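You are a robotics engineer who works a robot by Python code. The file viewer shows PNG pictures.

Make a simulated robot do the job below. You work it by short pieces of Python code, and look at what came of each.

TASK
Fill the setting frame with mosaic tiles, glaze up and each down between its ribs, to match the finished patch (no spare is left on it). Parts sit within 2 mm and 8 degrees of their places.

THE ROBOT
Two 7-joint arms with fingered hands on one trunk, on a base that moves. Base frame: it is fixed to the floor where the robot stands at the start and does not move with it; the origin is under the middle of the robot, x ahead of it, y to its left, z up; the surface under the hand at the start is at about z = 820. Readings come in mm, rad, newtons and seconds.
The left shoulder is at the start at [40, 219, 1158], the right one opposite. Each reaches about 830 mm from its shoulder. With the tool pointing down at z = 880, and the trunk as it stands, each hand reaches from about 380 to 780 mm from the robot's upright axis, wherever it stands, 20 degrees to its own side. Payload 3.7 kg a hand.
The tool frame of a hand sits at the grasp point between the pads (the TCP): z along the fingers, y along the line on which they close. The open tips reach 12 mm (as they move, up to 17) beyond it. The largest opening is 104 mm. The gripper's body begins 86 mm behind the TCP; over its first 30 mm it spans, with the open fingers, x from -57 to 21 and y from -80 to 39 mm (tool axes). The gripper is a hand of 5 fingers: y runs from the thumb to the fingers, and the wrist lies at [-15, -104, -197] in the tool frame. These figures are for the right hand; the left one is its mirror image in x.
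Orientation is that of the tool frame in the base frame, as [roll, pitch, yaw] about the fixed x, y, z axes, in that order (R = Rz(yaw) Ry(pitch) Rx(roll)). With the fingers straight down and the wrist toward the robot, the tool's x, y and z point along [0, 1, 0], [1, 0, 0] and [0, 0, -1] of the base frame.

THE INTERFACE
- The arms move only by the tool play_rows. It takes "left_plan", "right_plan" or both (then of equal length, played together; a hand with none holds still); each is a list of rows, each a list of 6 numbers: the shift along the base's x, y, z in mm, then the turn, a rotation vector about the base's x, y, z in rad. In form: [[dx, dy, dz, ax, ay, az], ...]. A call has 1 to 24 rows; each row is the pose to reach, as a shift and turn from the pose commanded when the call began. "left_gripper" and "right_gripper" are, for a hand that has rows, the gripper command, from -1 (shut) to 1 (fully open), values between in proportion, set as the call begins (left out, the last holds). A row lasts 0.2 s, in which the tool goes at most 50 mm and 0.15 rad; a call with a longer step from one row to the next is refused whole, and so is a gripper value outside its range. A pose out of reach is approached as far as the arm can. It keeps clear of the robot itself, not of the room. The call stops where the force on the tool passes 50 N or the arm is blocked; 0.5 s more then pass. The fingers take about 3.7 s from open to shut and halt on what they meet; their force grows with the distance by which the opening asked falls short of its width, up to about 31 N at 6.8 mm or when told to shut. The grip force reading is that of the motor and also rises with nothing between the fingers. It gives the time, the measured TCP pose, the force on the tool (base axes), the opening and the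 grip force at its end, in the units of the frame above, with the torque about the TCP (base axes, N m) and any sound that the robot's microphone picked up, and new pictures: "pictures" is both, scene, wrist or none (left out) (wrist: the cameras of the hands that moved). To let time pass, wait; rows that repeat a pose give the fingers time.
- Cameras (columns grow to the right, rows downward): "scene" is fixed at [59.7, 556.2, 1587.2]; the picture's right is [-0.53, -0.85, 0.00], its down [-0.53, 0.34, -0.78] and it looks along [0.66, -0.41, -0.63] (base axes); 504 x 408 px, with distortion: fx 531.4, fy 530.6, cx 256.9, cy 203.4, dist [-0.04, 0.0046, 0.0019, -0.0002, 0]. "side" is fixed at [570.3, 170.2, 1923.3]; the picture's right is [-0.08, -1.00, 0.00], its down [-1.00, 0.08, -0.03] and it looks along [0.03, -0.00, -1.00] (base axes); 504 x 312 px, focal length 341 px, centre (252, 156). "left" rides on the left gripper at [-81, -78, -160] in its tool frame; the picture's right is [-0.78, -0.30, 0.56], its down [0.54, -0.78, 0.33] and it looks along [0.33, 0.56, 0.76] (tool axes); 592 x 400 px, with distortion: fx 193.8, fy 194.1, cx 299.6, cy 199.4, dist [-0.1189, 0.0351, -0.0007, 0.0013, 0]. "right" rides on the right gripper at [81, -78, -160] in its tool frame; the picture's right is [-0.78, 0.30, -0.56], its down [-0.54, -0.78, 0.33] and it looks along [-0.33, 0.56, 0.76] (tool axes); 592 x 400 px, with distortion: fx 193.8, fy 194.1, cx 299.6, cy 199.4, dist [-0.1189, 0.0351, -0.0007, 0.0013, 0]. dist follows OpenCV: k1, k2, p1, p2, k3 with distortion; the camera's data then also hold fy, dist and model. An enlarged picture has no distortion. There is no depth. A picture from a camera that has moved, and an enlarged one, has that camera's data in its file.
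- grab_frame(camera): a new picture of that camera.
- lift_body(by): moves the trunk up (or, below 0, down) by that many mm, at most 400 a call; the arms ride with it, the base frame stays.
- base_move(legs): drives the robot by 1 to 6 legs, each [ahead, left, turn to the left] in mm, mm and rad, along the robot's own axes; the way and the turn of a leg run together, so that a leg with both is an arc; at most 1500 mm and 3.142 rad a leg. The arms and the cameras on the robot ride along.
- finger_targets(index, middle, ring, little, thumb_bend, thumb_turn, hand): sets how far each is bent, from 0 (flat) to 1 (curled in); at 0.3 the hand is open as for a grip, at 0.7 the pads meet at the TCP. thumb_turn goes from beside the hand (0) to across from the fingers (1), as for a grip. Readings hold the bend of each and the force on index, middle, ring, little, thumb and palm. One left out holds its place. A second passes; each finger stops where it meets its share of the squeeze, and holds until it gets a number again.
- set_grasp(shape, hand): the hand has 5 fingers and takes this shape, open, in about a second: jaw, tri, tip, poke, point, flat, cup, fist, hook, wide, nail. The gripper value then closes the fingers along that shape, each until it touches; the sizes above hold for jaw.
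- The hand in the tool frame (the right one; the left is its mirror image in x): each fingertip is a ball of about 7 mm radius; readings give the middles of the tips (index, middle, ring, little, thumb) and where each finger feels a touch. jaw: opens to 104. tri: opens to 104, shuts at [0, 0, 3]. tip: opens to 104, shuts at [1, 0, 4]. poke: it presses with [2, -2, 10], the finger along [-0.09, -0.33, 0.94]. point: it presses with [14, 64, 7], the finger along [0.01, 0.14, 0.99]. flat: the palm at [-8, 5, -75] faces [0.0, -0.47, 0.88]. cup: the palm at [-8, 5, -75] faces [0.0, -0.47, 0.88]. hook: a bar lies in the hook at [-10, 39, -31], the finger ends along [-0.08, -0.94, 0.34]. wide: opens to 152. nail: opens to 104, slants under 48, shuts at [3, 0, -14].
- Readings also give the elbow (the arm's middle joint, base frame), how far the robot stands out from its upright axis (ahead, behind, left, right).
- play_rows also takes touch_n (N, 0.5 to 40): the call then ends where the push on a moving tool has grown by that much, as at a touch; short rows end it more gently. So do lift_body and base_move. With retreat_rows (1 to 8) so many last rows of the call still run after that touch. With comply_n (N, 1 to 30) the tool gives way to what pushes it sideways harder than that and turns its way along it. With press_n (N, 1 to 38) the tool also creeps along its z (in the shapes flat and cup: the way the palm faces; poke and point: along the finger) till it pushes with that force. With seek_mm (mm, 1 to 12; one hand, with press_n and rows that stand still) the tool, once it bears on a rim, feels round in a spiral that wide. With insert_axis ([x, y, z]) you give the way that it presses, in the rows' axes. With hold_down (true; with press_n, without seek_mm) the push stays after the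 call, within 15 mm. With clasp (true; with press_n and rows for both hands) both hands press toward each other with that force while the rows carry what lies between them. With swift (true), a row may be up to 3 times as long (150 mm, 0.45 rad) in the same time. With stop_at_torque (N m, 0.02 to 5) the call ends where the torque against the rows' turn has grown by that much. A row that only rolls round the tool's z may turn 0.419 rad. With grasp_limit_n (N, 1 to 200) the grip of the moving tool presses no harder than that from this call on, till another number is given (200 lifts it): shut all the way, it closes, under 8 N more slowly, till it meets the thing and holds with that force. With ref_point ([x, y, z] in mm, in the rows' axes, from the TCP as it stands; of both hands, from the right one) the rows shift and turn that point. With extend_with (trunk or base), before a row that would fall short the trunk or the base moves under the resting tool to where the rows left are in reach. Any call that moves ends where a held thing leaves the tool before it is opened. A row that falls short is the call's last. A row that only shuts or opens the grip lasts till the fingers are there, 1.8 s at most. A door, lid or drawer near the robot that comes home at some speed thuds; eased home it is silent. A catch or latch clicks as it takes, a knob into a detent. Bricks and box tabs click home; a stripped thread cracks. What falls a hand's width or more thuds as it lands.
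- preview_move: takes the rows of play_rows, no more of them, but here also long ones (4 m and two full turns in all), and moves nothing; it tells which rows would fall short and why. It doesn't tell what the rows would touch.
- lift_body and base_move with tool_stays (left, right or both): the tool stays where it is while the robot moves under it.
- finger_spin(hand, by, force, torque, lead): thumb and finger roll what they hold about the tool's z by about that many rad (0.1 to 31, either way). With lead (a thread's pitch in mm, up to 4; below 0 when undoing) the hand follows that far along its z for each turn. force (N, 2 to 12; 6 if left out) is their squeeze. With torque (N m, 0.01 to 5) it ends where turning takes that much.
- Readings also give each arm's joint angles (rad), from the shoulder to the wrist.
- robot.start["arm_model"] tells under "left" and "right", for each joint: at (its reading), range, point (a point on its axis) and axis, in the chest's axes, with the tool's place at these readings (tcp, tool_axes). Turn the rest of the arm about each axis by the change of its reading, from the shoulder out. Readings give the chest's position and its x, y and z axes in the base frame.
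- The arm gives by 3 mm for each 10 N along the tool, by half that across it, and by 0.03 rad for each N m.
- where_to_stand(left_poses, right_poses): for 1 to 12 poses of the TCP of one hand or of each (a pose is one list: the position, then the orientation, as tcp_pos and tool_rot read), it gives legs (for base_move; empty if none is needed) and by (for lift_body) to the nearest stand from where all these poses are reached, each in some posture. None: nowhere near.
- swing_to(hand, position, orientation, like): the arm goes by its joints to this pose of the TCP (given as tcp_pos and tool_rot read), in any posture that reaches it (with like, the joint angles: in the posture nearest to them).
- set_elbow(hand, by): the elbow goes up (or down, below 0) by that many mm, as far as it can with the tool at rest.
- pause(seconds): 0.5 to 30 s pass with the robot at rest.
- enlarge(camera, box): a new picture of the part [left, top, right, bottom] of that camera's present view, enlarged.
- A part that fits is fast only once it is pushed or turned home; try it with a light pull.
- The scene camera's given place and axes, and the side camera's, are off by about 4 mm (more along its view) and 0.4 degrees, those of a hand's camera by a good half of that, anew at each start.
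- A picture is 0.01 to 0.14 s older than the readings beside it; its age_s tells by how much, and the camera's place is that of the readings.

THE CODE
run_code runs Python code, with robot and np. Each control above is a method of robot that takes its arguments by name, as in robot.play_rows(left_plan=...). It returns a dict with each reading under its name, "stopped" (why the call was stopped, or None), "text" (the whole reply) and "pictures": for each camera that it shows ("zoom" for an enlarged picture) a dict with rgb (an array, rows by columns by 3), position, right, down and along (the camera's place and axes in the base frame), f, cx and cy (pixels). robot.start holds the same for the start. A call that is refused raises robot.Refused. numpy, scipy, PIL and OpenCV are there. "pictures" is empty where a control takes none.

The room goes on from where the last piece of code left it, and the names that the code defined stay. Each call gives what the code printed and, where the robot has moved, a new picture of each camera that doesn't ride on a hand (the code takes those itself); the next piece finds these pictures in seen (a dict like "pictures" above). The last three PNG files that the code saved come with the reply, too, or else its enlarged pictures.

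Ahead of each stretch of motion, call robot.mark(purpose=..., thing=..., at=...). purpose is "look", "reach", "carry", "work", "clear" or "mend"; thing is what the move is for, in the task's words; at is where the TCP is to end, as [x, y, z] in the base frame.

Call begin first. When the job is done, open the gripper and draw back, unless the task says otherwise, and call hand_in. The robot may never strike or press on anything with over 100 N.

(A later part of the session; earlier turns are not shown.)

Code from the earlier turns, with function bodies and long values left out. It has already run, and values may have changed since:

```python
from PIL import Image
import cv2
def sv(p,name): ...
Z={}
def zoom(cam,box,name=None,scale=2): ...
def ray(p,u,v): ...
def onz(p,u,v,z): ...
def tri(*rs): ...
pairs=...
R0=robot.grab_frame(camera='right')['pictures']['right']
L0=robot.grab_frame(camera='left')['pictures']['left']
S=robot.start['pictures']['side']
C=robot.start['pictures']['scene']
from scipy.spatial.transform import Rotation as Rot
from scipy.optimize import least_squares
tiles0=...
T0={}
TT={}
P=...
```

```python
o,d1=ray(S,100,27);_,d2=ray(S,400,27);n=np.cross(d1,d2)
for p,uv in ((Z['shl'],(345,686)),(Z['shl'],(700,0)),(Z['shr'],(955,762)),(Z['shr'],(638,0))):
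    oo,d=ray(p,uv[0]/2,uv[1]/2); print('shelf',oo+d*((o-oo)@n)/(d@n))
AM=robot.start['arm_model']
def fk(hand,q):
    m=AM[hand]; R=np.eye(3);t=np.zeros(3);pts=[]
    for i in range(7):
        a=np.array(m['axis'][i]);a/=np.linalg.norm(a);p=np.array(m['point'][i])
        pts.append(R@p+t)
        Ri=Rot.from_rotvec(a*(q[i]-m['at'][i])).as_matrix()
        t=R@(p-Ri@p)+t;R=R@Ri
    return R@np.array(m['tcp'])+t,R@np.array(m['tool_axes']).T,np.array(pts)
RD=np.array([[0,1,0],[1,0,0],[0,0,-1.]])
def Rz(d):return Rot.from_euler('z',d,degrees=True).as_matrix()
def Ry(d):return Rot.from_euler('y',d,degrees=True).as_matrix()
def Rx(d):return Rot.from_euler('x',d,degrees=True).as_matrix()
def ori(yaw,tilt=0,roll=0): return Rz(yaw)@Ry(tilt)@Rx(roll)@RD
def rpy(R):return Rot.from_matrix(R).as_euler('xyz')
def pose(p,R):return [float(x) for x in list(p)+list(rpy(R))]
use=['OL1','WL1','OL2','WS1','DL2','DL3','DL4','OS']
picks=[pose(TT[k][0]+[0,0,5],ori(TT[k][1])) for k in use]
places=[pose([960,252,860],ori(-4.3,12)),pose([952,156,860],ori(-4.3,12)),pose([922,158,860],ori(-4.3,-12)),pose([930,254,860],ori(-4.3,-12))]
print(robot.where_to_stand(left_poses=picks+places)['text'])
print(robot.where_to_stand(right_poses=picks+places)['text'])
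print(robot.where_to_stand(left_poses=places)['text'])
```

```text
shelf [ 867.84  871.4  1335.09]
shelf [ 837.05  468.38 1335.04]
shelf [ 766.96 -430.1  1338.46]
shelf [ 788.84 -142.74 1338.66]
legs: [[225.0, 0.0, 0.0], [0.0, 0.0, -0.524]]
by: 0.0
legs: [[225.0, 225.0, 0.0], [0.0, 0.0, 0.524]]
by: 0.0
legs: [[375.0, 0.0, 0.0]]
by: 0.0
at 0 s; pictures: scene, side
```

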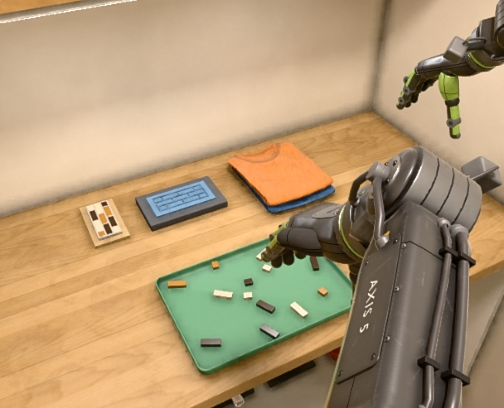

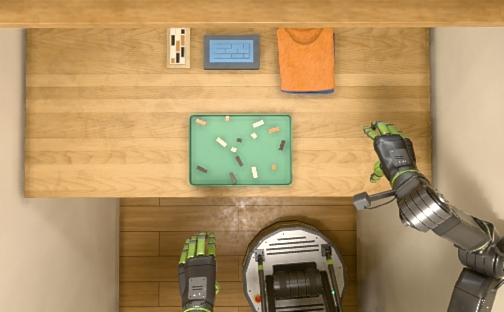

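```python
zoom('side',[220,190,420,312],'a.png')
zoom('left',[380,150,592,400],'b.png')
zoom('scene',[190,320,350,408],'c.png')
def ik(hand,p,R,base,q0,w=0.3):
    # base: x,y,heading(deg),chest z
    B=Rz(base[2]); pc=B.T@(np.array(p)-[base[0],base[1],base[3]]); Rc=B.T@R
    rg=np.array(AM[hand]['range']); mid=rg.mean(1); hw=(rg[:,1]-rg[:,0])/2
    def f(q):
        t,Rr,_=fk(hand,q)
        return np.r_[t-pc,200*Rot.from_matrix(Rr@Rc.T).as_rotvec(),w*((q-mid)/hw)**3]
    r=least_squares(f,np.clip(q0,rg[:,0]+1e-3,rg[:,1]-1e-3),bounds=(rg[:,0],rg[:,1]),max_nfev=60)
    pts=fk(hand,r.x)[2]@B.T+[base[0],base[1],base[3]]
    return r.x,np.linalg.norm(r.fun[:6]),np.min(np.minimum(r.x-rg[:,0],rg[:,1]-r.x)),pts
targets={k:(TT[k][0]+[0,0,5],ori(TT[k][1])) for k in ['OL1','WL1','OL2','WS1','DL1','DL2','DL3','DL4','OS']}
targets.update(A1=([960,252,860],ori(-4.3,12)),A4=([952,156,860],ori(-4.3,12)),B=([940,205,860],ori(-4.3)),C4=([922,158,860],ori(-4.3,-12)),C1=([930,254,860],ori(-4.3,-12)))
import time
for hand,base in (('left',(260,60,-10,1157)),('left',(260,200,-25,1157)),('right',(250,260,20,1157))):
    print(hand,base)
    for k,(p,R) in targets.items():
        q,e,m,pts=ik(hand,p,R,base,np.array(AM[hand]['at']))
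        print(' ',k,q,round(e,1),round(m,2),'elbow',pts[3].round(0))
```

```text
left (260, 60, -10, 1157)
  OL1 [ 0.04  1.31 -0.31  2.07  1.01 -0.85  0.34] 0.0 0.44 elbow [ 410.  565. 1072.]
  WL1 [-1.15  2.57  0.68  2.21  0.85 -1.11  2.36] 37.1 0.0 elbow [ 615.  383. 1255.]
  OL2 [-1.15  2.57  0.72  2.26  0.8  -1.03  2.28] 57.6 0.0 elbow [ 615.  383. 1256.]
  WS1 [-1.1   2.33  0.46  2.19  0.45 -0.29  1.26] 0.0 0.06 elbow [ 580.  451. 1246.]
  DL1 [-1.15  2.57  0.88  2.26  1.4  -1.24  2.93] 115.6 0.0 elbow [ 615.  381. 1258.]
  DL2 [-0.01  1.24 -0.38  2.4   1.13 -0.92 -0.12] 0.0 0.12 elbow [ 404.  558. 1047.]
  DL3 [-0.73  0.66  0.58  2.48  0.98 -1.22 -0.14] 0.0 0.03 elbow [223. 494. 965.]
  DL4 [-0.07  1.62 -0.58  2.51  1.04 -0.52  0.  ] 0.0 0.0 elbow [ 407.  578. 1161.]
  OS [-1.1   2.57  0.39  2.38  2.86  0.32 -1.31] 9.6 0.0 elbow [ 610.  389. 1264.]
  A1 [-1.15  2.57  0.47  1.29  1.89 -0.42  0.69] 51.0 0.0 elbow [ 615.  386. 1252.]
  A4 [-1.15  2.57  0.62  1.45  1.54 -0.47  1.07] 79.9 0.0 elbow [ 615.  384. 1254.]
  B [-1.15  2.57  0.52  1.48  1.17 -0.4   1.4 ] 37.7 0.0 elbow [ 615.  386. 1253.]
  C4 [-1.15  2.57  0.55  1.66  0.57 -0.53  1.99] 44.3 0.0 elbow [ 615.  385. 1253.]
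  C1 [-1.15  2.57  0.37  1.54  0.44 -0.41  2.13] 7.0 0.0 elbow [ 614.  388. 1251.]
left (260, 200, -25, 1157)
  OL1 [-0.04  1.33 -0.35  2.33  0.62 -1.02  0.94] 0.0 0.19 elbow [ 530.  653. 1076.]
  WL1 [-1.15  2.57  0.75  2.18  1.02 -1.15  2.48] 63.5 0.0 elbow [ 686.  420. 1256.]
  OL2 [-1.15  2.57  0.79  2.2   0.97 -1.06  2.38] 87.4 0.0 elbow [ 686.  419. 1257.]
  WS1 [-1.06  2.57  0.3   2.24  2.86  0.51 -0.81] 26.0 0.0 elbow [ 679.  430. 1273.]
  DL1 [-1.15  2.57  0.92  2.15  1.58 -1.18  3.  ] 145.5 0.0 elbow [ 686.  418. 1259.]
  DL2 [ 0.37  1.1  -0.88  2.51  0.65 -1.1   0.53] 2.1 0.0 elbow [ 566.  603. 1016.]
  DL3 [-0.47  1.82 -0.53  2.51 -0.15 -0.6   1.83] 54.3 0.0 elbow [ 559.  643. 1210.]
  DL4 [ 0.24  1.21 -0.84  2.51  0.76 -0.92  0.4 ] 34.0 0.0 elbow [ 549.  627. 1038.]
  OS [-1.15  2.57  0.48  2.35  2.86  0.43 -1.1 ] 45.7 0.0 elbow [ 687.  423. 1253.]
  A1 [-1.15  2.57  0.43  1.3   1.82 -0.53  0.98] 18.8 0.0 elbow [ 687.  424. 1252.]
  A4 [-1.15  2.57  0.59  1.43  1.53 -0.57  1.29] 59.7 0.0 elbow [ 687.  422. 1254.]
  B [-1.15  2.57  0.51  1.52  1.14 -0.58  1.65] 18.0 0.0 elbow [ 687.  423. 1253.]
  C4 [-1.15  2.57  0.56  1.7   0.69 -0.73  2.07] 38.0 0.0 elbow [ 687.  422. 1254.]
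  C1 [-1.15  2.48  0.45  1.7   0.58 -0.73  2.11] 0.0 0.0 elbow [ 684.  451. 1246.]
right (250, 260, 20, 1157)
  OL1 [ 1.52  0.34 -1.92  1.8  -2.16  1.69 -0.76] 0.0 0.32 elbow [ 678.   86. 1137.]
  WL1 [ 0.86  1.3  -1.3   2.33 -2.61  1.13 -1.89] 0.0 0.18 elbow [ 541. -188. 1094.]
  OL2 [ 0.49  1.44 -1.    2.43 -2.7   1.15 -1.75] 0.0 0.09 elbow [ 502. -215. 1112.]
  WS1 [ 1.65  0.66 -2.13  2.18 -1.95  1.75 -0.19] 0.0 0.26 elbow [ 668.  -16. 1168.]
  DL1 [-0.35  2.02 -0.49  2.29 -2.42  0.01 -2.56] 0.0 0.22 elbow [ 518. -186. 1271.]
  DL2 [ 1.61  0.38 -2.08  2.2  -1.7   1.78  0.22] 0.0 0.22 elbow [ 679.   75. 1159.]
  DL3 [ 1.58  0.06 -2.02  2.07 -1.91  1.81 -0.19] 0.0 0.2 elbow [ 660.  174. 1152.]
  DL4 [ 1.59  0.2  -2.06  2.2  -1.57  1.75  0.44] 0.0 0.25 elbow [ 672.  131. 1155.]
  OS [ 1.59  0.72 -2.17  2.44 -1.77  1.79  0.4 ] 0.0 0.08 elbow [ 663.  -34. 1152.]
  A1 [ 1.37  0.44 -1.43  0.86 -2.08  1.21 -2.23] 0.0 0.78 elbow [ 674.   54. 1101.]
  A4 [ 1.29  0.71 -1.33  1.1  -2.11  1.23 -2.29] 0.0 0.71 elbow [ 657.  -31. 1092.]
  B [ 1.26  0.71 -1.39  1.35 -2.38  1.2  -1.96] 0.0 0.48 elbow [ 654.  -32. 1084.]
  C4 [ 1.39  0.91 -1.73  1.65 -2.61  1.09 -1.59] 0.0 0.25 elbow [ 636.  -88. 1117.]
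  C1 [ 1.5   0.62 -1.88  1.47 -2.52  1.13 -1.47] 0.0 0.34 elbow [ 671.   -0. 1133.]
at 0 s; pictures: a.png, b.png, c.png
```

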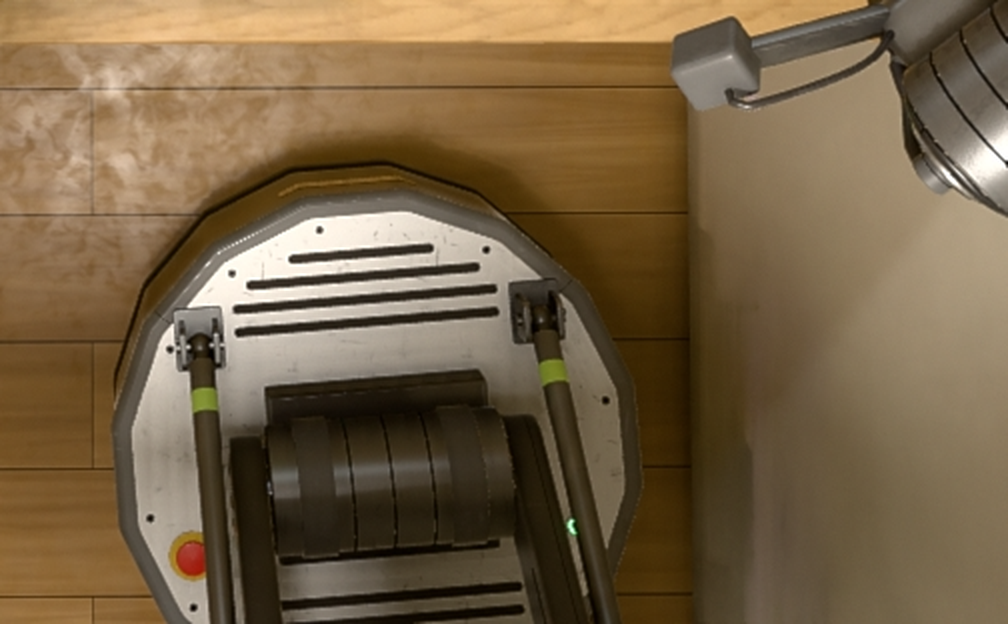

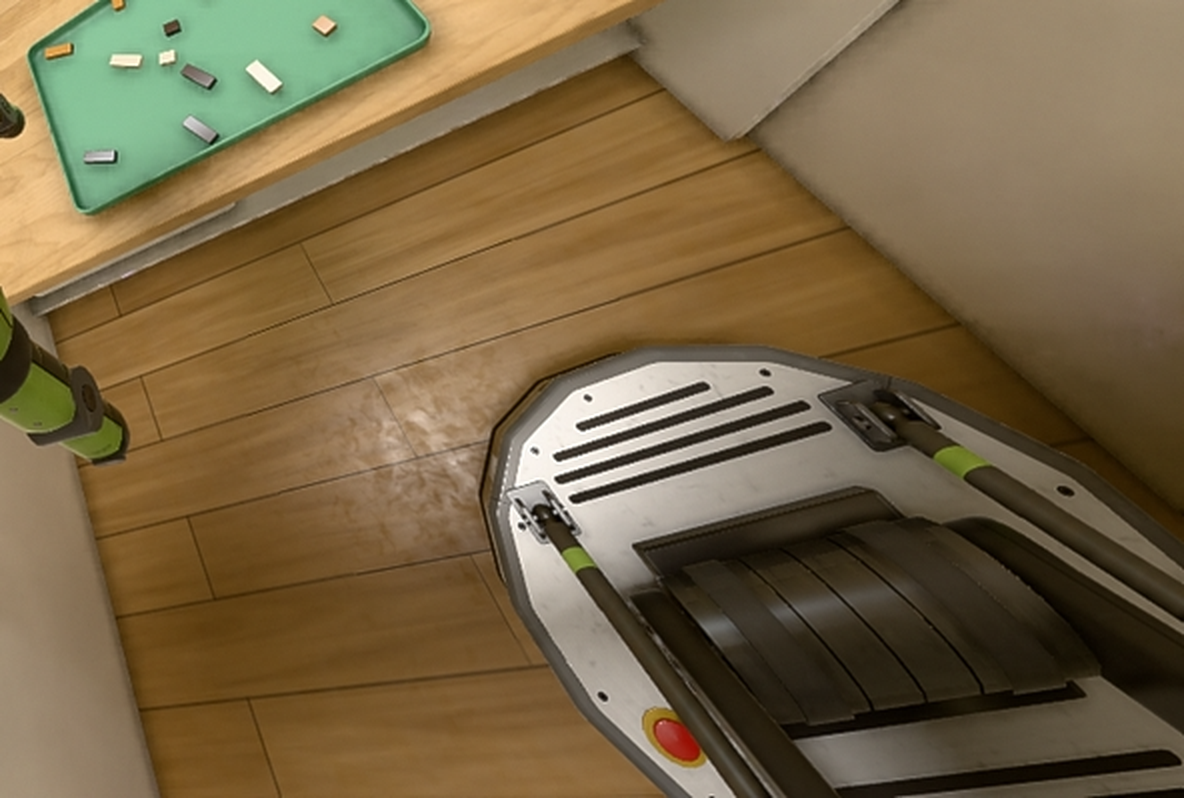

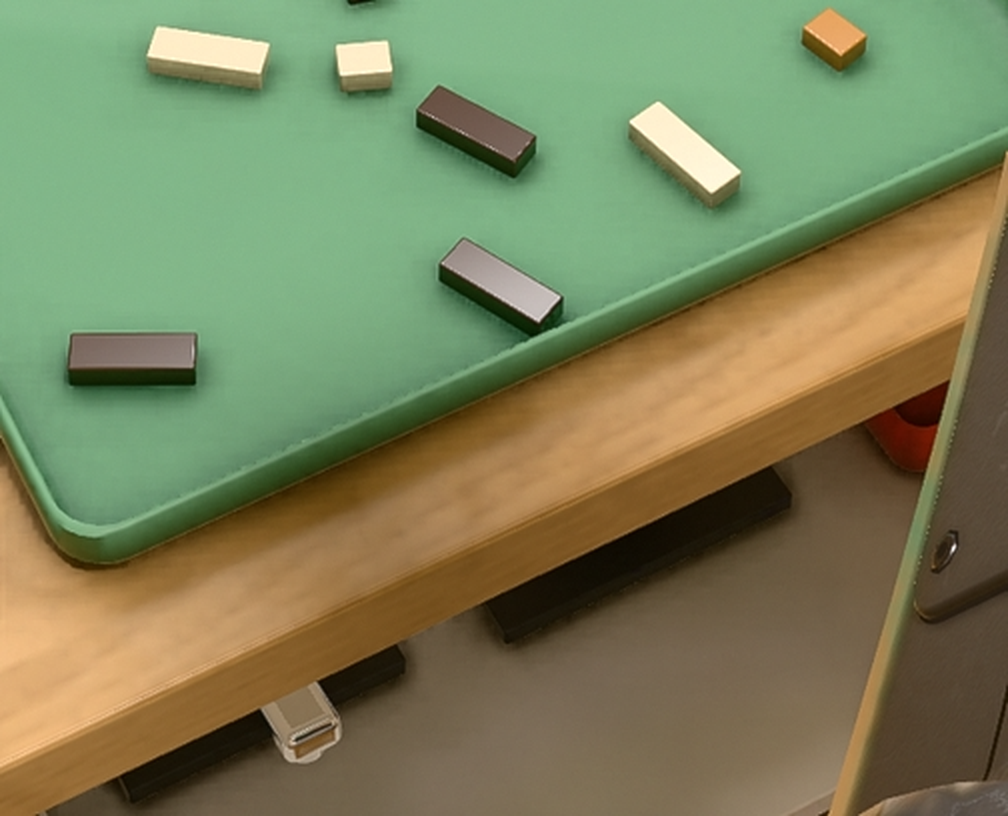

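```python
pb=zoom('left',[380,150,592,400]); pc=zoom('scene',[190,320,350,408])
o,d1=ray(pb,45/2,314/2);_,d2=ray(pb,640/2,48/2);n=np.cross(d1,d2)
for uv in ((783,815),(830,793)):
    oo,d=ray(pc,uv[0]/2,uv[1]/2); print('low shelf',oo+d*((o-oo)@n)/(d@n))
for z in (200,400,600,700): print(z,onz(pb,45/2,314/2,z),onz(pb,320,24,z))
qR=np.array([1.3,0.7,-1.5,1.7,-2.2,1.5,-1.3])
ks=['OL2','DL1','DL3','DL4','OS','A1','A4','C4']
t0=time.time()
for base in [(225,225,30,1157),(225,280,20,1157),(240,300,15,1157),(225,300,25,1157),(250,320,10,1157),(200,250,35,1157),(225,280,20,1100),(240,280,20,1220)]:
    out=[]
    for k in ks:
        q,e,m,pts=ik('right',*targets[k],base,qR); out.append(f"{k}:{e:.0f}/{m:.2f}")
    print(base,' '.join(out))
print(time.time()-t0)
picks=[pose(TT[k][0]+[0,0,5],ori(TT[k][1])) for k in ['OL1','OL2','WS1','DL1','DL2','DL3','DL4','OS']]
print(robot.where_to_stand(right_poses=picks+places)['text'])
```

```text
low shelf [619.85  15.33 215.18]
low shelf [620.23 -11.62 207.33]
200 [685.46 770.22 200.  ] [ 597.24 -327.22  200.  ]
400 [612.11 666.01 400.  ] [ 539.9 -232.3  400. ]
600 [538.76 561.81 600.  ] [ 482.56 -137.39  600.  ]
700 [502.09 509.71 700.  ] [453.89 -89.93 700.  ]
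(225, 225, 30, 1157) OL2:0/0.06 DL1:0/0.18 DL3:0/0.22 DL4:0/0.26 OS:0/0.08 A1:0/0.83 A4:0/0.82 C4:0/0.29
(225, 280, 20, 1157) OL2:0/0.17 DL1:0/0.33 DL3:0/0.22 DL4:0/0.24 OS:0/0.11 A1:0/0.64 A4:0/0.64 C4:0/0.28
(240, 300, 15, 1157) OL2:0/0.18 DL1:0/0.35 DL3:0/0.19 DL4:0/0.24 OS:0/0.09 A1:0/0.65 A4:0/0.61 C4:0/0.28
(225, 300, 25, 1157) OL2:0/0.14 DL1:0/0.33 DL3:0/0.18 DL4:0/0.18 OS:0/0.02 A1:0/0.75 A4:0/0.66 C4:0/0.28
(250, 320, 10, 1157) OL2:0/0.22 DL1:0/0.33 DL3:0/0.21 DL4:0/0.25 OS:0/0.10 A1:0/0.58 A4:0/0.55 C4:0/0.31
(200, 250, 35, 1157) OL2:0/0.10 DL1:0/0.27 DL3:0/0.17 DL4:0/0.23 OS:0/0.04 A1:0/0.78 A4:0/0.73 C4:0/0.25
(225, 280, 20, 1100) OL2:0/0.10 DL1:0/0.26 DL3:0/0.29 DL4:0/0.23 OS:0/0.03 A1:0/0.66 A4:0/0.62 C4:0/0.39
(240, 280, 20, 1220) OL2:0/0.01 DL1:0/0.37 DL3:0/0.17 DL4:0/0.20 OS:0/0.20 A1:0/0.66 A4:0/0.69 C4:0/0.16
4.435908079147339
legs: [[225.0, 225.0, 0.0], [0.0, 0.0, 0.524]]
by: 0.0
at 0 s; pictures: scene, side, 029_zoom.png, 030_zoom.png
```

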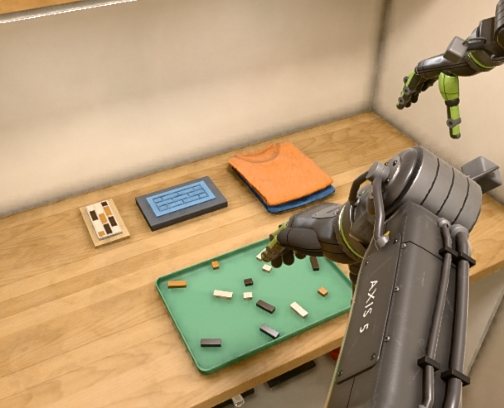

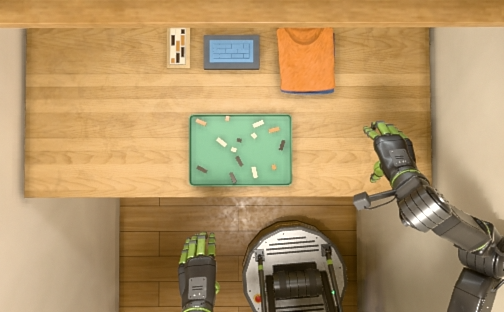

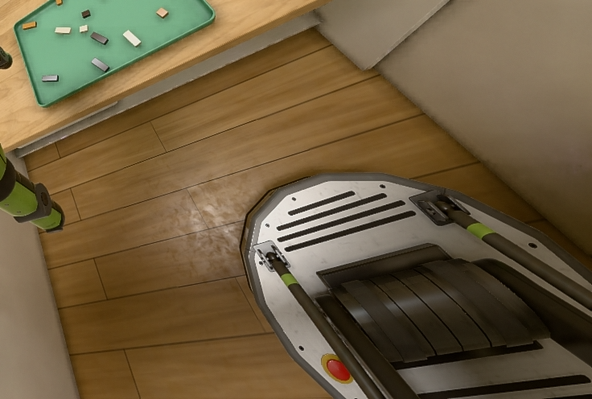

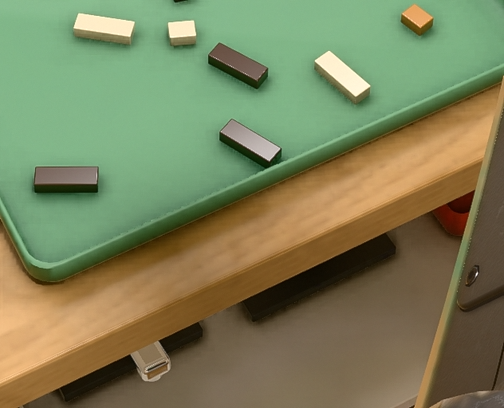

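```python
Z['r0_tray']=zoom('right',[0,70,205,260],'a.png')
Z['r0_frame']=zoom('right',[140,55,239,122],'b.png')
Z['l0_tray']=zoom('left',[300,110,420,215],'c.png')
Z['l0_frame']=zoom('left',[262,80,361,147])
for k in ('r0_tray','r0_frame','l0_tray'): print({a:(np.array(b).tolist()) for a,b in Z[k].items() if a!='rgb'})
```

```text
{'position': [498.1, -30.1, 1289.1], 'right': [0.2987, -0.7757, 0.556], 'down': [-0.7776, -0.5356, -0.3294], 'along': [0.5533, -0.334, -0.7631], 'f': 366.3, 'cx': 691.5, 'cy': 271.3, 'age_s': 0.119}
{'position': [498.1, -30.1, 1289.1], 'right': [0.2987, -0.7757, 0.556], 'down': [-0.7776, -0.5356, -0.3294], 'along': [0.5533, -0.334, -0.7631], 'f': 960.2, 'cx': 891.4, 'cy': 793.2, 'age_s': 0.119}
{'position': [281.2, 195.9, 1302.3], 'right': [-0.2964, -0.7759, -0.5569], 'down': [-0.7778, 0.5345, -0.3306], 'along': [0.5542, 0.3353, -0.762], 'f': 694.2, 'cx': 65.8, 'cy': 340.5, 'age_s': 0.123}
at 0 s; pictures: a.png, b.png, c.png
```

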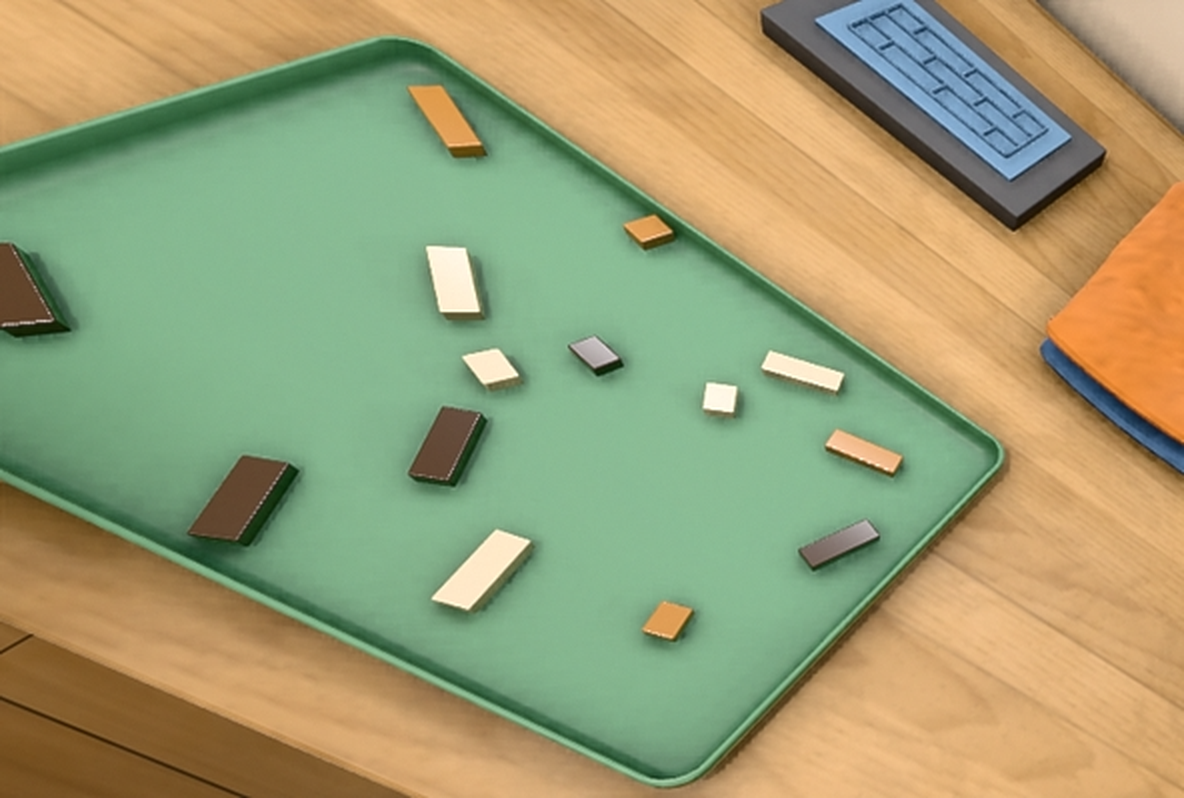

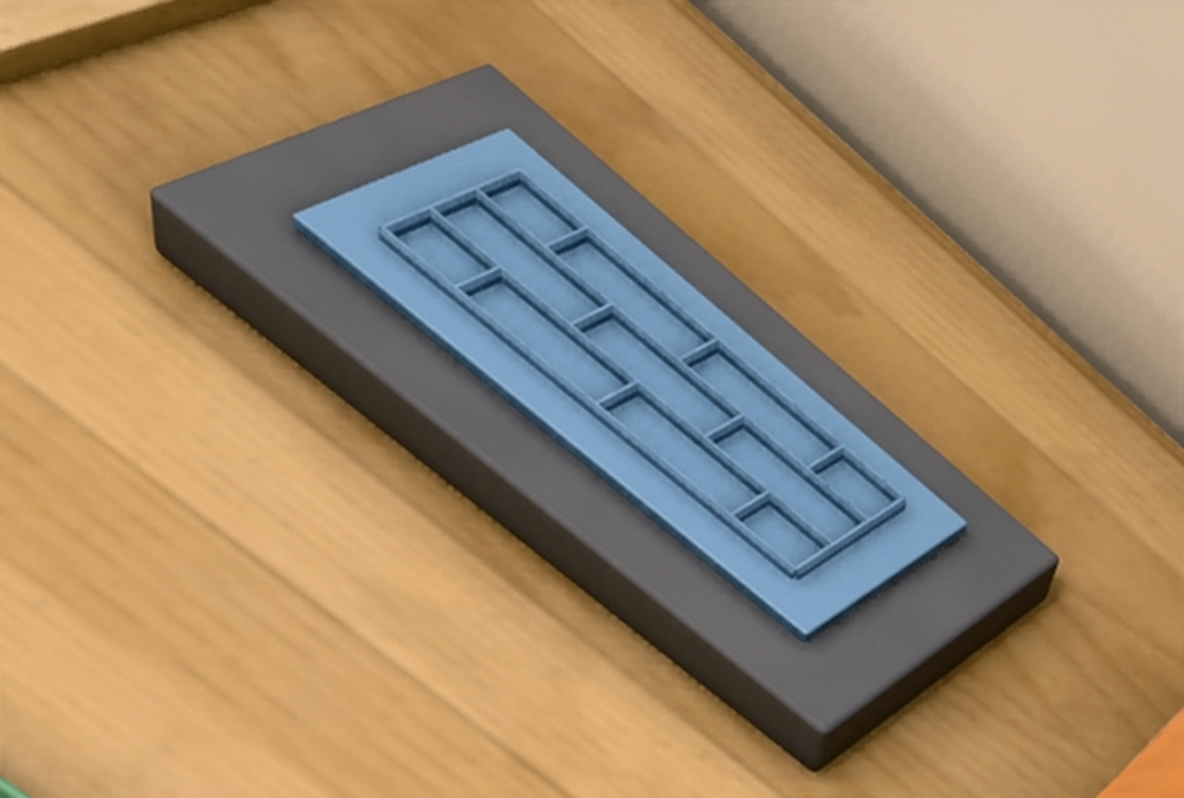

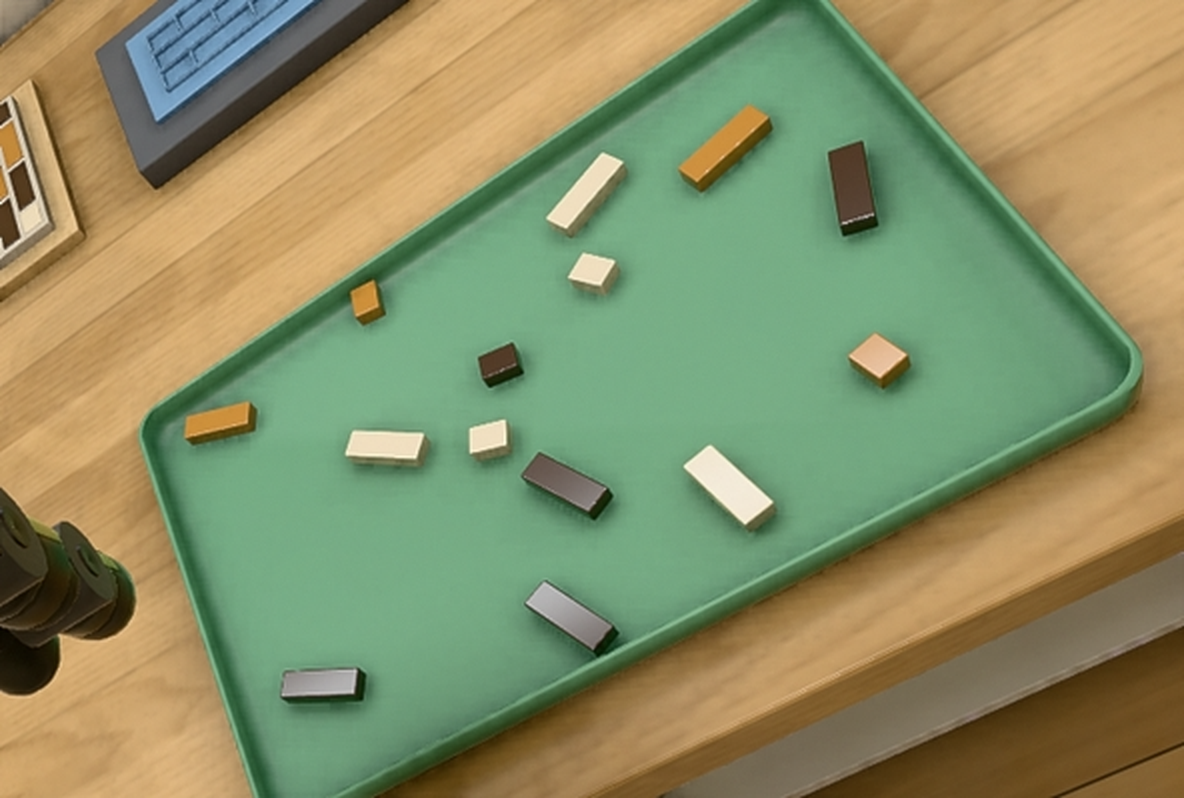

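```python
def camR(p):
    M=np.array([p['right'],p['down'],p['along']],float).T
    U,_,Vt=np.linalg.svd(M); return U@Vt
def corr(p,d):
    R=camR(p); q=dict(p); q['position']=np.array(p['position'],float)+R@d[:3]
    R2=R@Rot.from_rotvec(d[3:]).as_matrix(); q['right'],q['down'],q['along']=R2.T; return q
def proj(p,X):
    Y=(np.atleast_2d(X)-p['position'])@np.array([p['right'],p['down'],p['along']]).T
    xy=Y[:,:2]/Y[:,2:]
    if p.get('dist') is not None:
        k1,k2,p1,p2,k3=p['dist'];x,y=xy.T;r2=x*x+y*y;s=1+k1*r2+k2*r2**2
        xy=np.c_[x*s+2*p1*x*y+p2*(r2+2*x*x),y*s+p1*(r2+2*y*y)+2*p2*x*y]
    return xy*[p['f'],p.get('fy',p['f'])]+[p['cx'],p['cy']]
obs=[]
for k,(a,b) in pairs.items():
    if 'block' in k: continue
    obs+= [(k,'scene','frame',a),(k,'side','sframe',b)]
for k,uv in {'plate TL':(510,128),'plate BL':(293,215),'plate BR':(806,635),'plate TR':(967,523),'rib TL':(523,172),'rib BL':(381,228),'rib BR':(796,573),'rib TR':(902,501)}.items(): obs.append((k,'right','r0_frame',uv))
for k,uv in dict(OL1=(446,117),OS_sp=(648,228),WL2=(453,279),WS2=(490,366),DS=(593,352),WS1=(720,398),WL1=(803,371),OL2=(864,451),DL1=(838,543),DL2=(445,444),DL4=(240,498),WL3=(481,570),OS=(667,620)).items(): obs.append((k,'right','r0_tray',uv))
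for k,uv in dict(OL1=(219,418),OS_sp=(365,296),WL2=(387,443),WS2=(489,435),DS=(498,358),WS1=(592,269),WL1=(585,190),OL2=(724,143),DL1=(851,181),DL2=(566,480),DL4=(571,612),WL3=(729,484),OS=(879,355),DL3=(321,683)).items(): obs.append((k,'left','l0_tray',uv))
for im,dd in dict(t1=dict(OL1=(205,457),OS_sp=(661,227),WL2=(755,583)),t2=dict(WS1=(322,231),DS=(135,365),WS2=(128,506),DL2=(310,611),WL3=(644,650),OS=(884,465)),t3=dict(DL3=(161,522),DL4=(752,409))).items():
    for k,uv in dd.items(): obs.append((k,'scene',im,uv))
for k,(im,c) in tiles0.items(): obs.append((k,'side',im,np.mean(c,0)))
obs.append(('OS','side','b',(754.5,450)))
names=sorted({o[0] for o in obs}); cams=['scene','side','left','right']
X0=np.array([tri(*[ray(Z[o[2]],o[3][0]/2,o[3][1]/2) for o in obs if o[0]==k])[0] for k in names])
sig={'scene':[4,4,6,.007,.007,.007],'side':[4,4,6,.007,.007,.007],'left':[2,2,3,.004,.004,.004],'right':[2,2,3,.004,.004,.004]}
def f(x):
    D={c:x[6*i:6*i+6]*sig[c] for i,c in enumerate(cams)}; X=x[24:].reshape(-1,3)
    PP={(o[1],o[2]):None for o in obs}
    for c,im in PP: PP[c,im]=corr(Z[im],D[c])
    return np.r_[x[:24],np.concatenate([(proj(PP[c,im],X[names.index(k)])[0]-np.array(uv)/2)/0.5 for k,c,im,uv in obs])]
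r=least_squares(f,np.r_[np.zeros(24),X0.ravel()])
DC={c:r.x[6*i:6*i+6]*sig[c] for i,c in enumerate(cams)}; XW=dict(zip(names,r.x[24:].reshape(-1,3)))
print('rms px',np.std(r.fun[24:])*0.5)
for c in cams: print(c,DC[c][:3],np.degrees(DC[c][3:]))
for k in names: print(k,XW[k])
pc=corr(Z['t2'],DC['scene'])
for top,bot in (((686,722),(686,749)),((892,502),(892,529)),((373,671),(373,699))):
    P=onz(pc,top[0]/2,top[1]/2,XW['WL3'][2]); 
    print([ (h,(proj(pc,P-[0,0,h])[0]*2).round(0)) for h in (7,8,9)],bot)
```

```text
rms px 0.26160619974097427
scene [0.24 3.2  5.6 ] [-0.07 -0.12  0.08]
side [ 3.24 -1.59 -0.53] [-0.11 -0.01  0.21]
left [-1.23  0.69 -1.87] [-0.11 -0.02 -0.14]
right [ 0.15 -0.13  0.82] [-0.03  0.11  0.04]
DL1 [629.59  64.21 825.81]
DL2 [588.86 205.57 825.53]
DL3 [572.21 328.   825.62]
DL4 [538.35 230.26 825.48]
DS [656.8  201.12 825.69]
OL1 [724.57 318.78 825.1 ]
OL2 [681.04  85.93 824.99]
OS [561.25  96.04 824.96]
OS_sp [729.97 233.26 825.66]
WL1 [704.33 135.39 825.06]
WL2 [654.97 257.8  825.14]
WL3 [549.33 159.66 825.33]
WS1 [667.51 151.7  825.01]
WS2 [627.5  220.51 825.72]
plate BL [913.85 275.46 835.5 ]
plate BR [903.36 135.78 835.39]
plate TL [985.65 269.98 835.72]
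plate TR [974.47 130.25 835.81]
rib BL [925.32 262.36 838.21]
rib BR [916.15 147.06 838.92]
rib TL [973.09 258.4  837.84]
rib TR [963.47 143.88 838.03]
[(7, array([684., 747.])), (8, array([684., 751.])), (9, array([683., 754.]))] (686, 749)
[(7, array([889., 527.])), (8, array([889., 531.])), (9, array([888., 534.]))] (892, 529)
[(7, array([372., 696.])), (8, array([372., 700.])), (9, array([372., 703.]))] (373, 699)
at 0 s; pictures: none, as the robot has not moved
```

```python
robot.mark(purpose='reach',thing='white long mosaic tile',at=[655,258,831])
r=robot.base_move(legs=[[262,218,0.354]])
print(r['text'])
r=robot.set_grasp(shape='tip',hand='right')
print(r['text'])
```

```text
time: 2.8
left_tcp_pos: [453.8, 646.8, 1141.6]
left_tool_rot: [-3.141, 0.004, 1.929]
left_contact_force: [-0.6, 0.0, 0.5]
left_ft_torque: [0.01, 0.01, -0.01]
left_finger_gap: 103.3
left_grip_force: 0.1
left_shape: jaw
left_bend: [0.3, 0.3, 0.3, 0.3, 0.3, 0.97]
left_finger forces: [0.0, 0.0, 0.0, 0.0, 0.0, 0.0]
left_fingertips: [[-5.7, 57.8, 3.8], [11.2, 58.4, 3.5], [28.3, 60.2, 0.0], [42.8, 56.4, -19.2], [-0.3, -59.2, 2.3]]
left_joint angles: [0.005, 1.988, 0.576, 2.29, 1.756, -1.276, 0.934]
left_elbow: [92.5, 757.6, 1296.9]
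right_tcp_pos: [792.2, 358.1, 1127.8]
right_tool_rot: [-3.137, 0.001, 1.927]
right_contact_force: [-0.2, 0.0, -0.2]
right_ft_torque: [0.01, -0.02, 0.01]
right_finger_gap: 103.7
right_grip_force: 0.0
right_shape: jaw
right_bend: [0.3, 0.3, 0.3, 0.3, 0.3, 0.97]
right_finger forces: [0.0, 0.0, 0.1, 0.0, 0.0, 0.0]
right_fingertips: [[6.2, 57.0, 3.4], [-10.6, 58.7, 3.7], [-28.3, 59.0, -0.4], [-42.8, 57.6, -18.8], [0.2, -58.9, 1.3]]
right_joint angles: [1.566, 0.424, -0.983, 1.518, -2.185, 1.777, -2.292]
right_elbow: [648.0, 66.8, 1169.0]
trunk travel left (down, up): [-394.0, 77.0]
robot x, y, heading: [213.6, 262.0, 0.358]
stands out: [652.0, 347.0, 583.0, 411.0]
chest position: [215.5, 264.9, 1157.5]
chest axes: [[0.9372, 0.3488, -0.0019], [-0.3488, 0.9372, -0.0013], [0.0014, 0.0019, 1.0]]
time: 3.7
left_tcp_pos: [453.7, 646.3, 1141.8]
left_tool_rot: [-3.141, 0.002, 1.929]
left_contact_force: [0.3, -0.3, 1.0]
left_ft_torque: [0.01, -0.01, 0.01]
left_finger_gap: 103.3
left_grip_force: 0.1
left_shape: jaw
left_bend: [0.3, 0.3, 0.3, 0.3, 0.3, 0.97]
left_finger forces: [0.1, 0.0, 0.1, 0.0, 0.0, 0.0]
left_fingertips: [[-5.7, 57.8, 3.8], [11.2, 58.4, 3.5], [28.3, 60.2, 0.0], [42.8, 56.4, -19.2], [-0.3, -59.2, 2.3]]
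left_joint angles: [0.003, 1.988, 0.576, 2.288, 1.756, -1.276, 0.934]
left_elbow: [92.5, 757.6, 1296.9]
right_tcp_pos: [792.0, 357.6, 1127.9]
right_tool_rot: [-3.138, 0.001, 1.927]
right_contact_force: [0.0, 0.0, 0.4]
right_ft_torque: [-0.02, -0.01, 0.01]
right_finger_gap: 103.5
right_grip_force: 0.0
right_shape: tip
right_bend: [0.31, 0.92, 0.94, 0.93, 0.3, 0.97]
right_finger forces: [0.1, 0.0, 0.0, 0.0, 0.1, 0.0]
right_fingertips: [[1.1, 58.3, 2.8], [-8.8, -4.6, -46.3], [-24.8, -6.7, -52.7], [-37.7, -8.9, -56.3], [0.2, -58.9, 1.3]]
right_joint angles: [1.566, 0.424, -0.983, 1.517, -2.185, 1.777, -2.292]
right_elbow: [648.0, 66.8, 1169.0]
trunk travel left (down, up): [-394.0, 77.0]
robot x, y, heading: [213.6, 261.9, 0.358]
stands out: [642.0, 347.0, 583.0, 411.0]
chest position: [216.2, 264.8, 1157.1]
chest axes: [[0.9372, 0.3488, -0.0016], [-0.3488, 0.9372, -0.001], [0.0011, 0.0014, 1.0]]
at 4 s; pictures: scene, side
```

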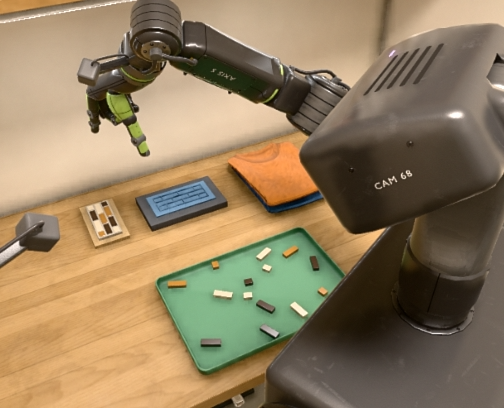

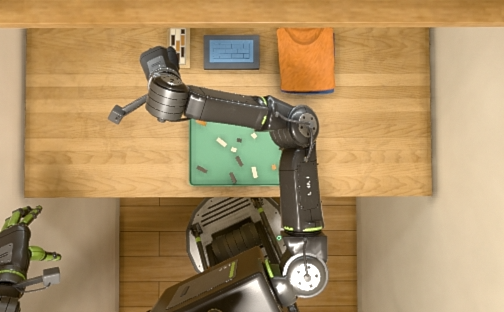

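```python
last=r
def cur(r=None):
    r=r or last
    return np.array(r['right_tcp_pos'],float),Rot.from_euler('xyz',r['right_tool_rot']).as_matrix()
def row(p,R,frm=None):
    p0,R0_=frm or cur()
    return [float(x) for x in np.r_[np.array(p)-p0,Rot.from_matrix(R@R0_.T).as_rotvec()]]
Z['r1_frame']=zoom('right',[300,100,480,260],'a.png')
R1=robot.grab_frame(camera='right')['pictures']['right']; L1=robot.grab_frame(camera='left')['pictures']['left']
Image.fromarray(np.vstack([L1['rgb'],R1['rgb']])).save('b.png')
for k in ['WL2','OL2','DL1','DL2','DL3','DL4','OS','WS1','WL1','OL1']:
    rows=[row(XW['WL2']+[0,0,40],ori(-42)),row([944,203,880],ori(-4.5)),row(XW[k]+[0,0,40],ori(TT[k][1])),row(XW[k]+[0,0,5],ori(TT[k][1])),row([963,250,880],ori(-4.5,14)),row([963,250,850],ori(-4.5,14)),row([925,158,850],ori(-4.5,-14))]
    print(k,robot.preview_move(right_plan=rows)['text'])
for yw in (85.5,-94.5):
    print(yw,robot.preview_move(right_plan=[row(XW['WL2']+[0,0,40],ori(-42)),row([947,240,850],ori(yw)),row([941,165,850],ori(yw))])['text'])
```

```text
WL2 every row is in reach
right fingertips at the last pose, as now bent (base frame): [[982.0, 154.0, 863.0], [910.0, 149.0, 896.0], [904.0, 134.0, 902.0], [900.0, 122.0, 904.0], [869.0, 161.0, 836.0]]
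OL2 every row is in reach
right fingertips at the last pose, as now bent (base frame): [[982.0, 154.0, 863.0], [910.0, 149.0, 896.0], [904.0, 134.0, 902.0], [900.0, 122.0, 904.0], [869.0, 161.0, 836.0]]
DL1 right hand would fall short: row 3, 4, 5 (row 3: joint 7 at its end (1 is at the shoulder); short by 76.0 mm and 0.279 rad; another posture of the arm reaches the last pose; with extend_with the robot looks for a place from which the rows are in reach)
right fingertips at the last pose, as now bent (base frame): [[982.0, 154.0, 863.0], [910.0, 149.0, 896.0], [904.0, 134.0, 902.0], [900.0, 122.0, 904.0], [869.0, 161.0, 836.0]]
DL2 every row is in reach
right fingertips at the last pose, as now bent (base frame): [[982.0, 154.0, 863.0], [910.0, 149.0, 896.0], [904.0, 134.0, 902.0], [900.0, 122.0, 904.0], [869.0, 161.0, 836.0]]
DL3 every row is in reach
right fingertips at the last pose, as now bent (base frame): [[982.0, 154.0, 863.0], [910.0, 149.0, 896.0], [904.0, 134.0, 902.0], [900.0, 122.0, 904.0], [869.0, 161.0, 836.0]]
DL4 every row is in reach
right fingertips at the last pose, as now bent (base frame): [[982.0, 154.0, 863.0], [910.0, 149.0, 896.0], [904.0, 134.0, 902.0], [900.0, 122.0, 904.0], [869.0, 161.0, 836.0]]
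OS every row is in reach
right fingertips at the last pose, as now bent (base frame): [[982.0, 154.0, 863.0], [910.0, 149.0, 896.0], [904.0, 134.0, 902.0], [900.0, 122.0, 904.0], [869.0, 161.0, 836.0]]
WS1 every row is in reach
right fingertips at the last pose, as now bent (base frame): [[982.0, 154.0, 863.0], [910.0, 149.0, 896.0], [904.0, 134.0, 902.0], [900.0, 122.0, 904.0], [869.0, 161.0, 836.0]]
WL1 every row is in reach
right fingertips at the last pose, as now bent (base frame): [[982.0, 154.0, 863.0], [910.0, 149.0, 896.0], [904.0, 134.0, 902.0], [900.0, 122.0, 904.0], [869.0, 161.0, 836.0]]
OL1 every row is in reach
right fingertips at the last pose, as now bent (base frame): [[982.0, 154.0, 863.0], [910.0, 149.0, 896.0], [904.0, 134.0, 902.0], [900.0, 122.0, 904.0], [869.0, 161.0, 836.0]]
85.5 right hand would fall short: row 2, 3 (row 2: joint 7 at its end (1 is at the shoulder); short by 86.0 mm and 0.646 rad; no clear posture reaches the last pose from here; it does with the base 100.0 mm ahead and 0.0 to the left; it does with the tool turned by [-0.035, -0.524, 0.0] rad about the base axes; with extend_with the robot looks for a place from which the rows are in reach)
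right fingertips at the last pose, as now bent (base frame): [[945.0, 222.0, 849.0], [950.0, 159.0, 898.0], [966.0, 155.0, 905.0], [977.0, 152.0, 908.0], [937.0, 105.0, 850.0]]
-94.5 right hand would fall short: row 2, 3 (row 2: the arm is stretched; short by 55.0 mm and 0.175 rad; no clear posture reaches the last pose from here; it does with the base 100.0 mm ahead and 0.0 to the left; it does with the tool turned by [0.349, -0.401, 0.0] rad about the base axes; with extend_with the robot looks for a place from which the rows are in reach)
right fingertips at the last pose, as now bent (base frame): [[938.0, 106.0, 849.0], [933.0, 169.0, 898.0], [917.0, 173.0, 905.0], [905.0, 176.0, 908.0], [946.0, 223.0, 850.0]]
at 4 s; pictures: scene, side, a.png, b.png
```

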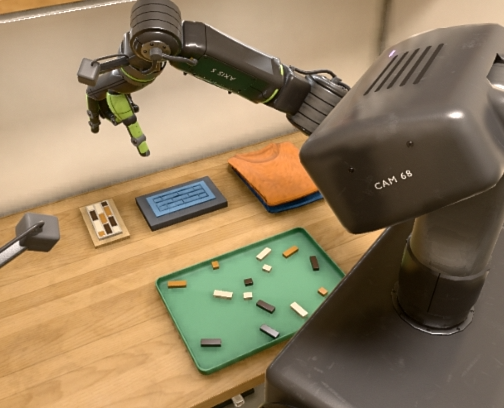

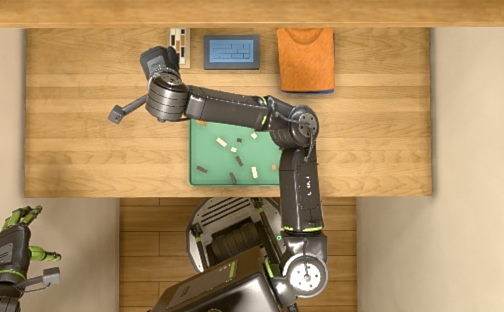

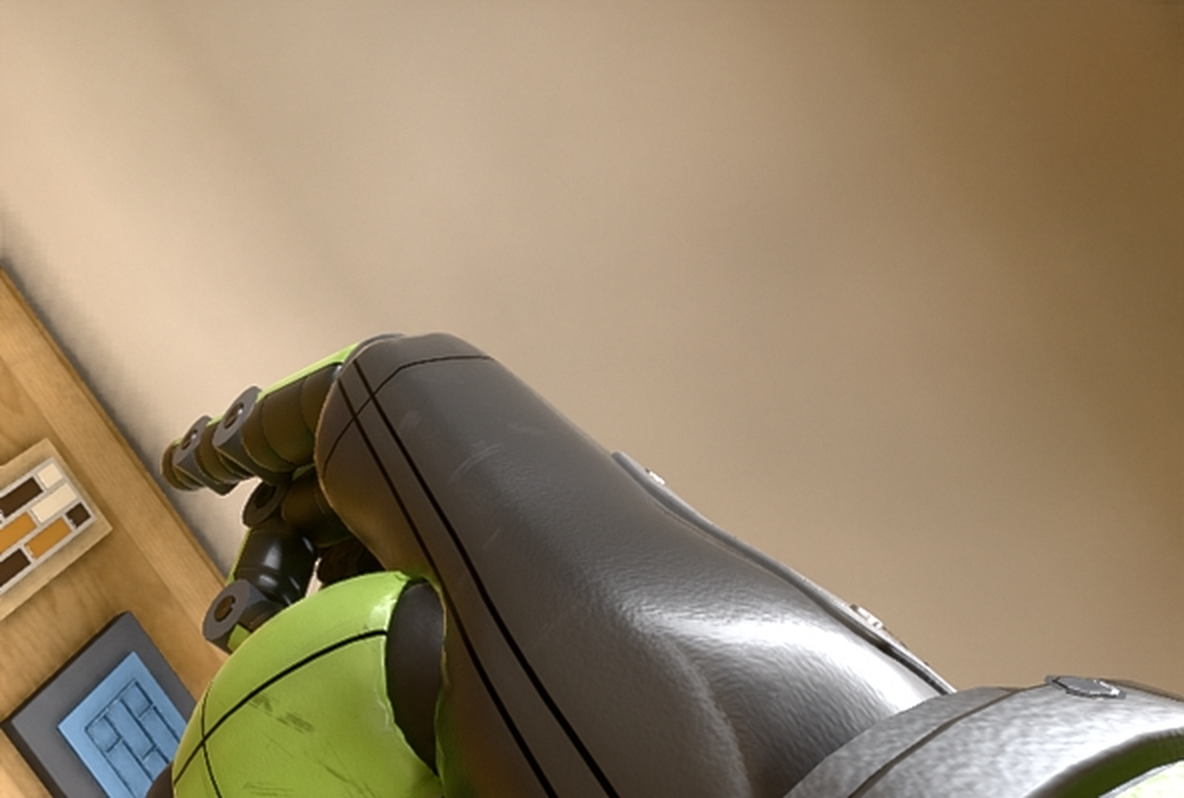

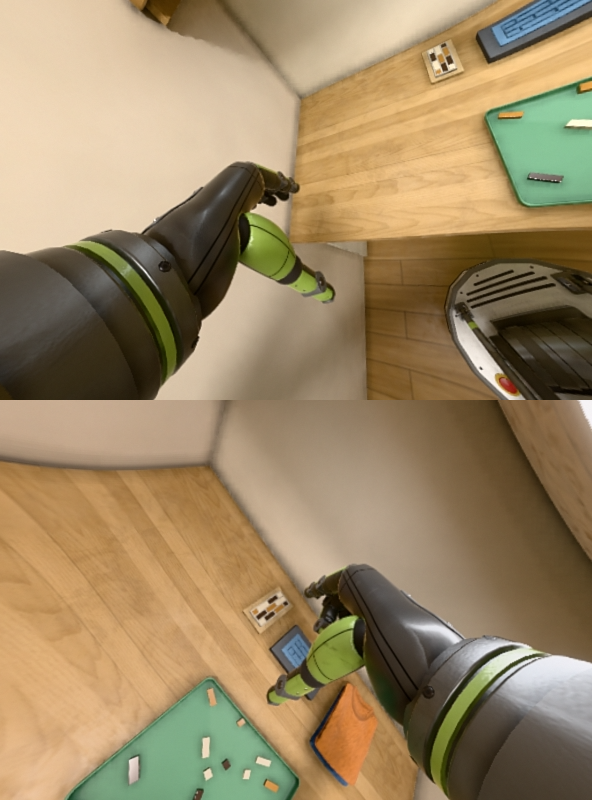

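```python
from scipy.spatial.transform import Slerp
CMD=cur()
def brief(r):
    p,R=cur(r); e=Rot.from_matrix(R@RD.T).as_euler('ZYX',degrees=True)
    print('t',r['time'],'stop',r['stopped'],'tcp',p,'yaw/tilt/roll',e,'cmd-err',p-CMD[0],'F',r['right_contact_force'],'gap',r['right_finger_gap'],'grip',r['right_grip_force'],'ff',r['right_finger forces'],'tips',r['right_fingertips'][0],r['right_fingertips'][4])
    for l in r['text'].split('\n'):
        if not l.startswith(('left_','right_tcp','right_tool','right_contact','right_ft','right_finger_gap','right_grip','right_shape','right_bend','right_finger forces','right_fingertips','right_joint','right_elbow','trunk','robot x','stands','chest','time')): print('  >',l)
def play(poses,**kw):
    global CMD,last
    r=robot.play_rows(right_plan=[row(p,R,CMD) for p,R in poses],**kw)
    last=r
    CMD=(np.array(poses[-1][0],float),poses[-1][1]) if not r['stopped'] else cur(r)
    brief(r); return r
def ease(n):
    t=np.arange(1,n+1)/n; return t*t*(3-2*t)
def slerp(Ra,Rb,s): return Rot.from_rotvec(Rot.from_matrix(Rb@Ra.T).as_rotvec()*s).as_matrix()@Ra
def line(p,R,n,arc=0,frm=None):
    p0,Ra=frm or CMD; p=np.array(p,float)
    return [(p0+(p-p0)*s+np.array([0,0,arc*4*s*(1-s)]),slerp(Ra,R,s)) for s in ease(n)]
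def G(gap): return -1+2*gap/104
r=play(line(XW['WL2']+[0,0,28],ori(TT['WL2'][1]),15),right_gripper=G(23))
def hand(name=None,box=(240,195,339,262)): return zoom('right',list(box),name)
Z['h1']=hand('a.png',(215,175,365,276))
zoom('scene',[185,235,269,303],'b.png')
R1=robot.grab_frame(camera='right')['pictures']['right']; sv(R1,'c.png')
```

```text
t 8.0 stop None tcp [656.7 256.2 855. ] yaw/tilt/roll [-42.44  -0.15   0.06] cmd-err [ 1.73 -1.6   1.86] F [0.0, -0.7, -0.8] gap 22.7 grip 0.0 ff [0.0, 0.0, 0.0, 0.0, 0.0, 0.0] tips [0.0, 18.3, 3.9] [-0.5, -19.4, 3.0]
  > right joints allow a turn about the tool's z of: [4.014, -1.92]
at 8 s; pictures: scene, side, a.png, b.png, c.png
```

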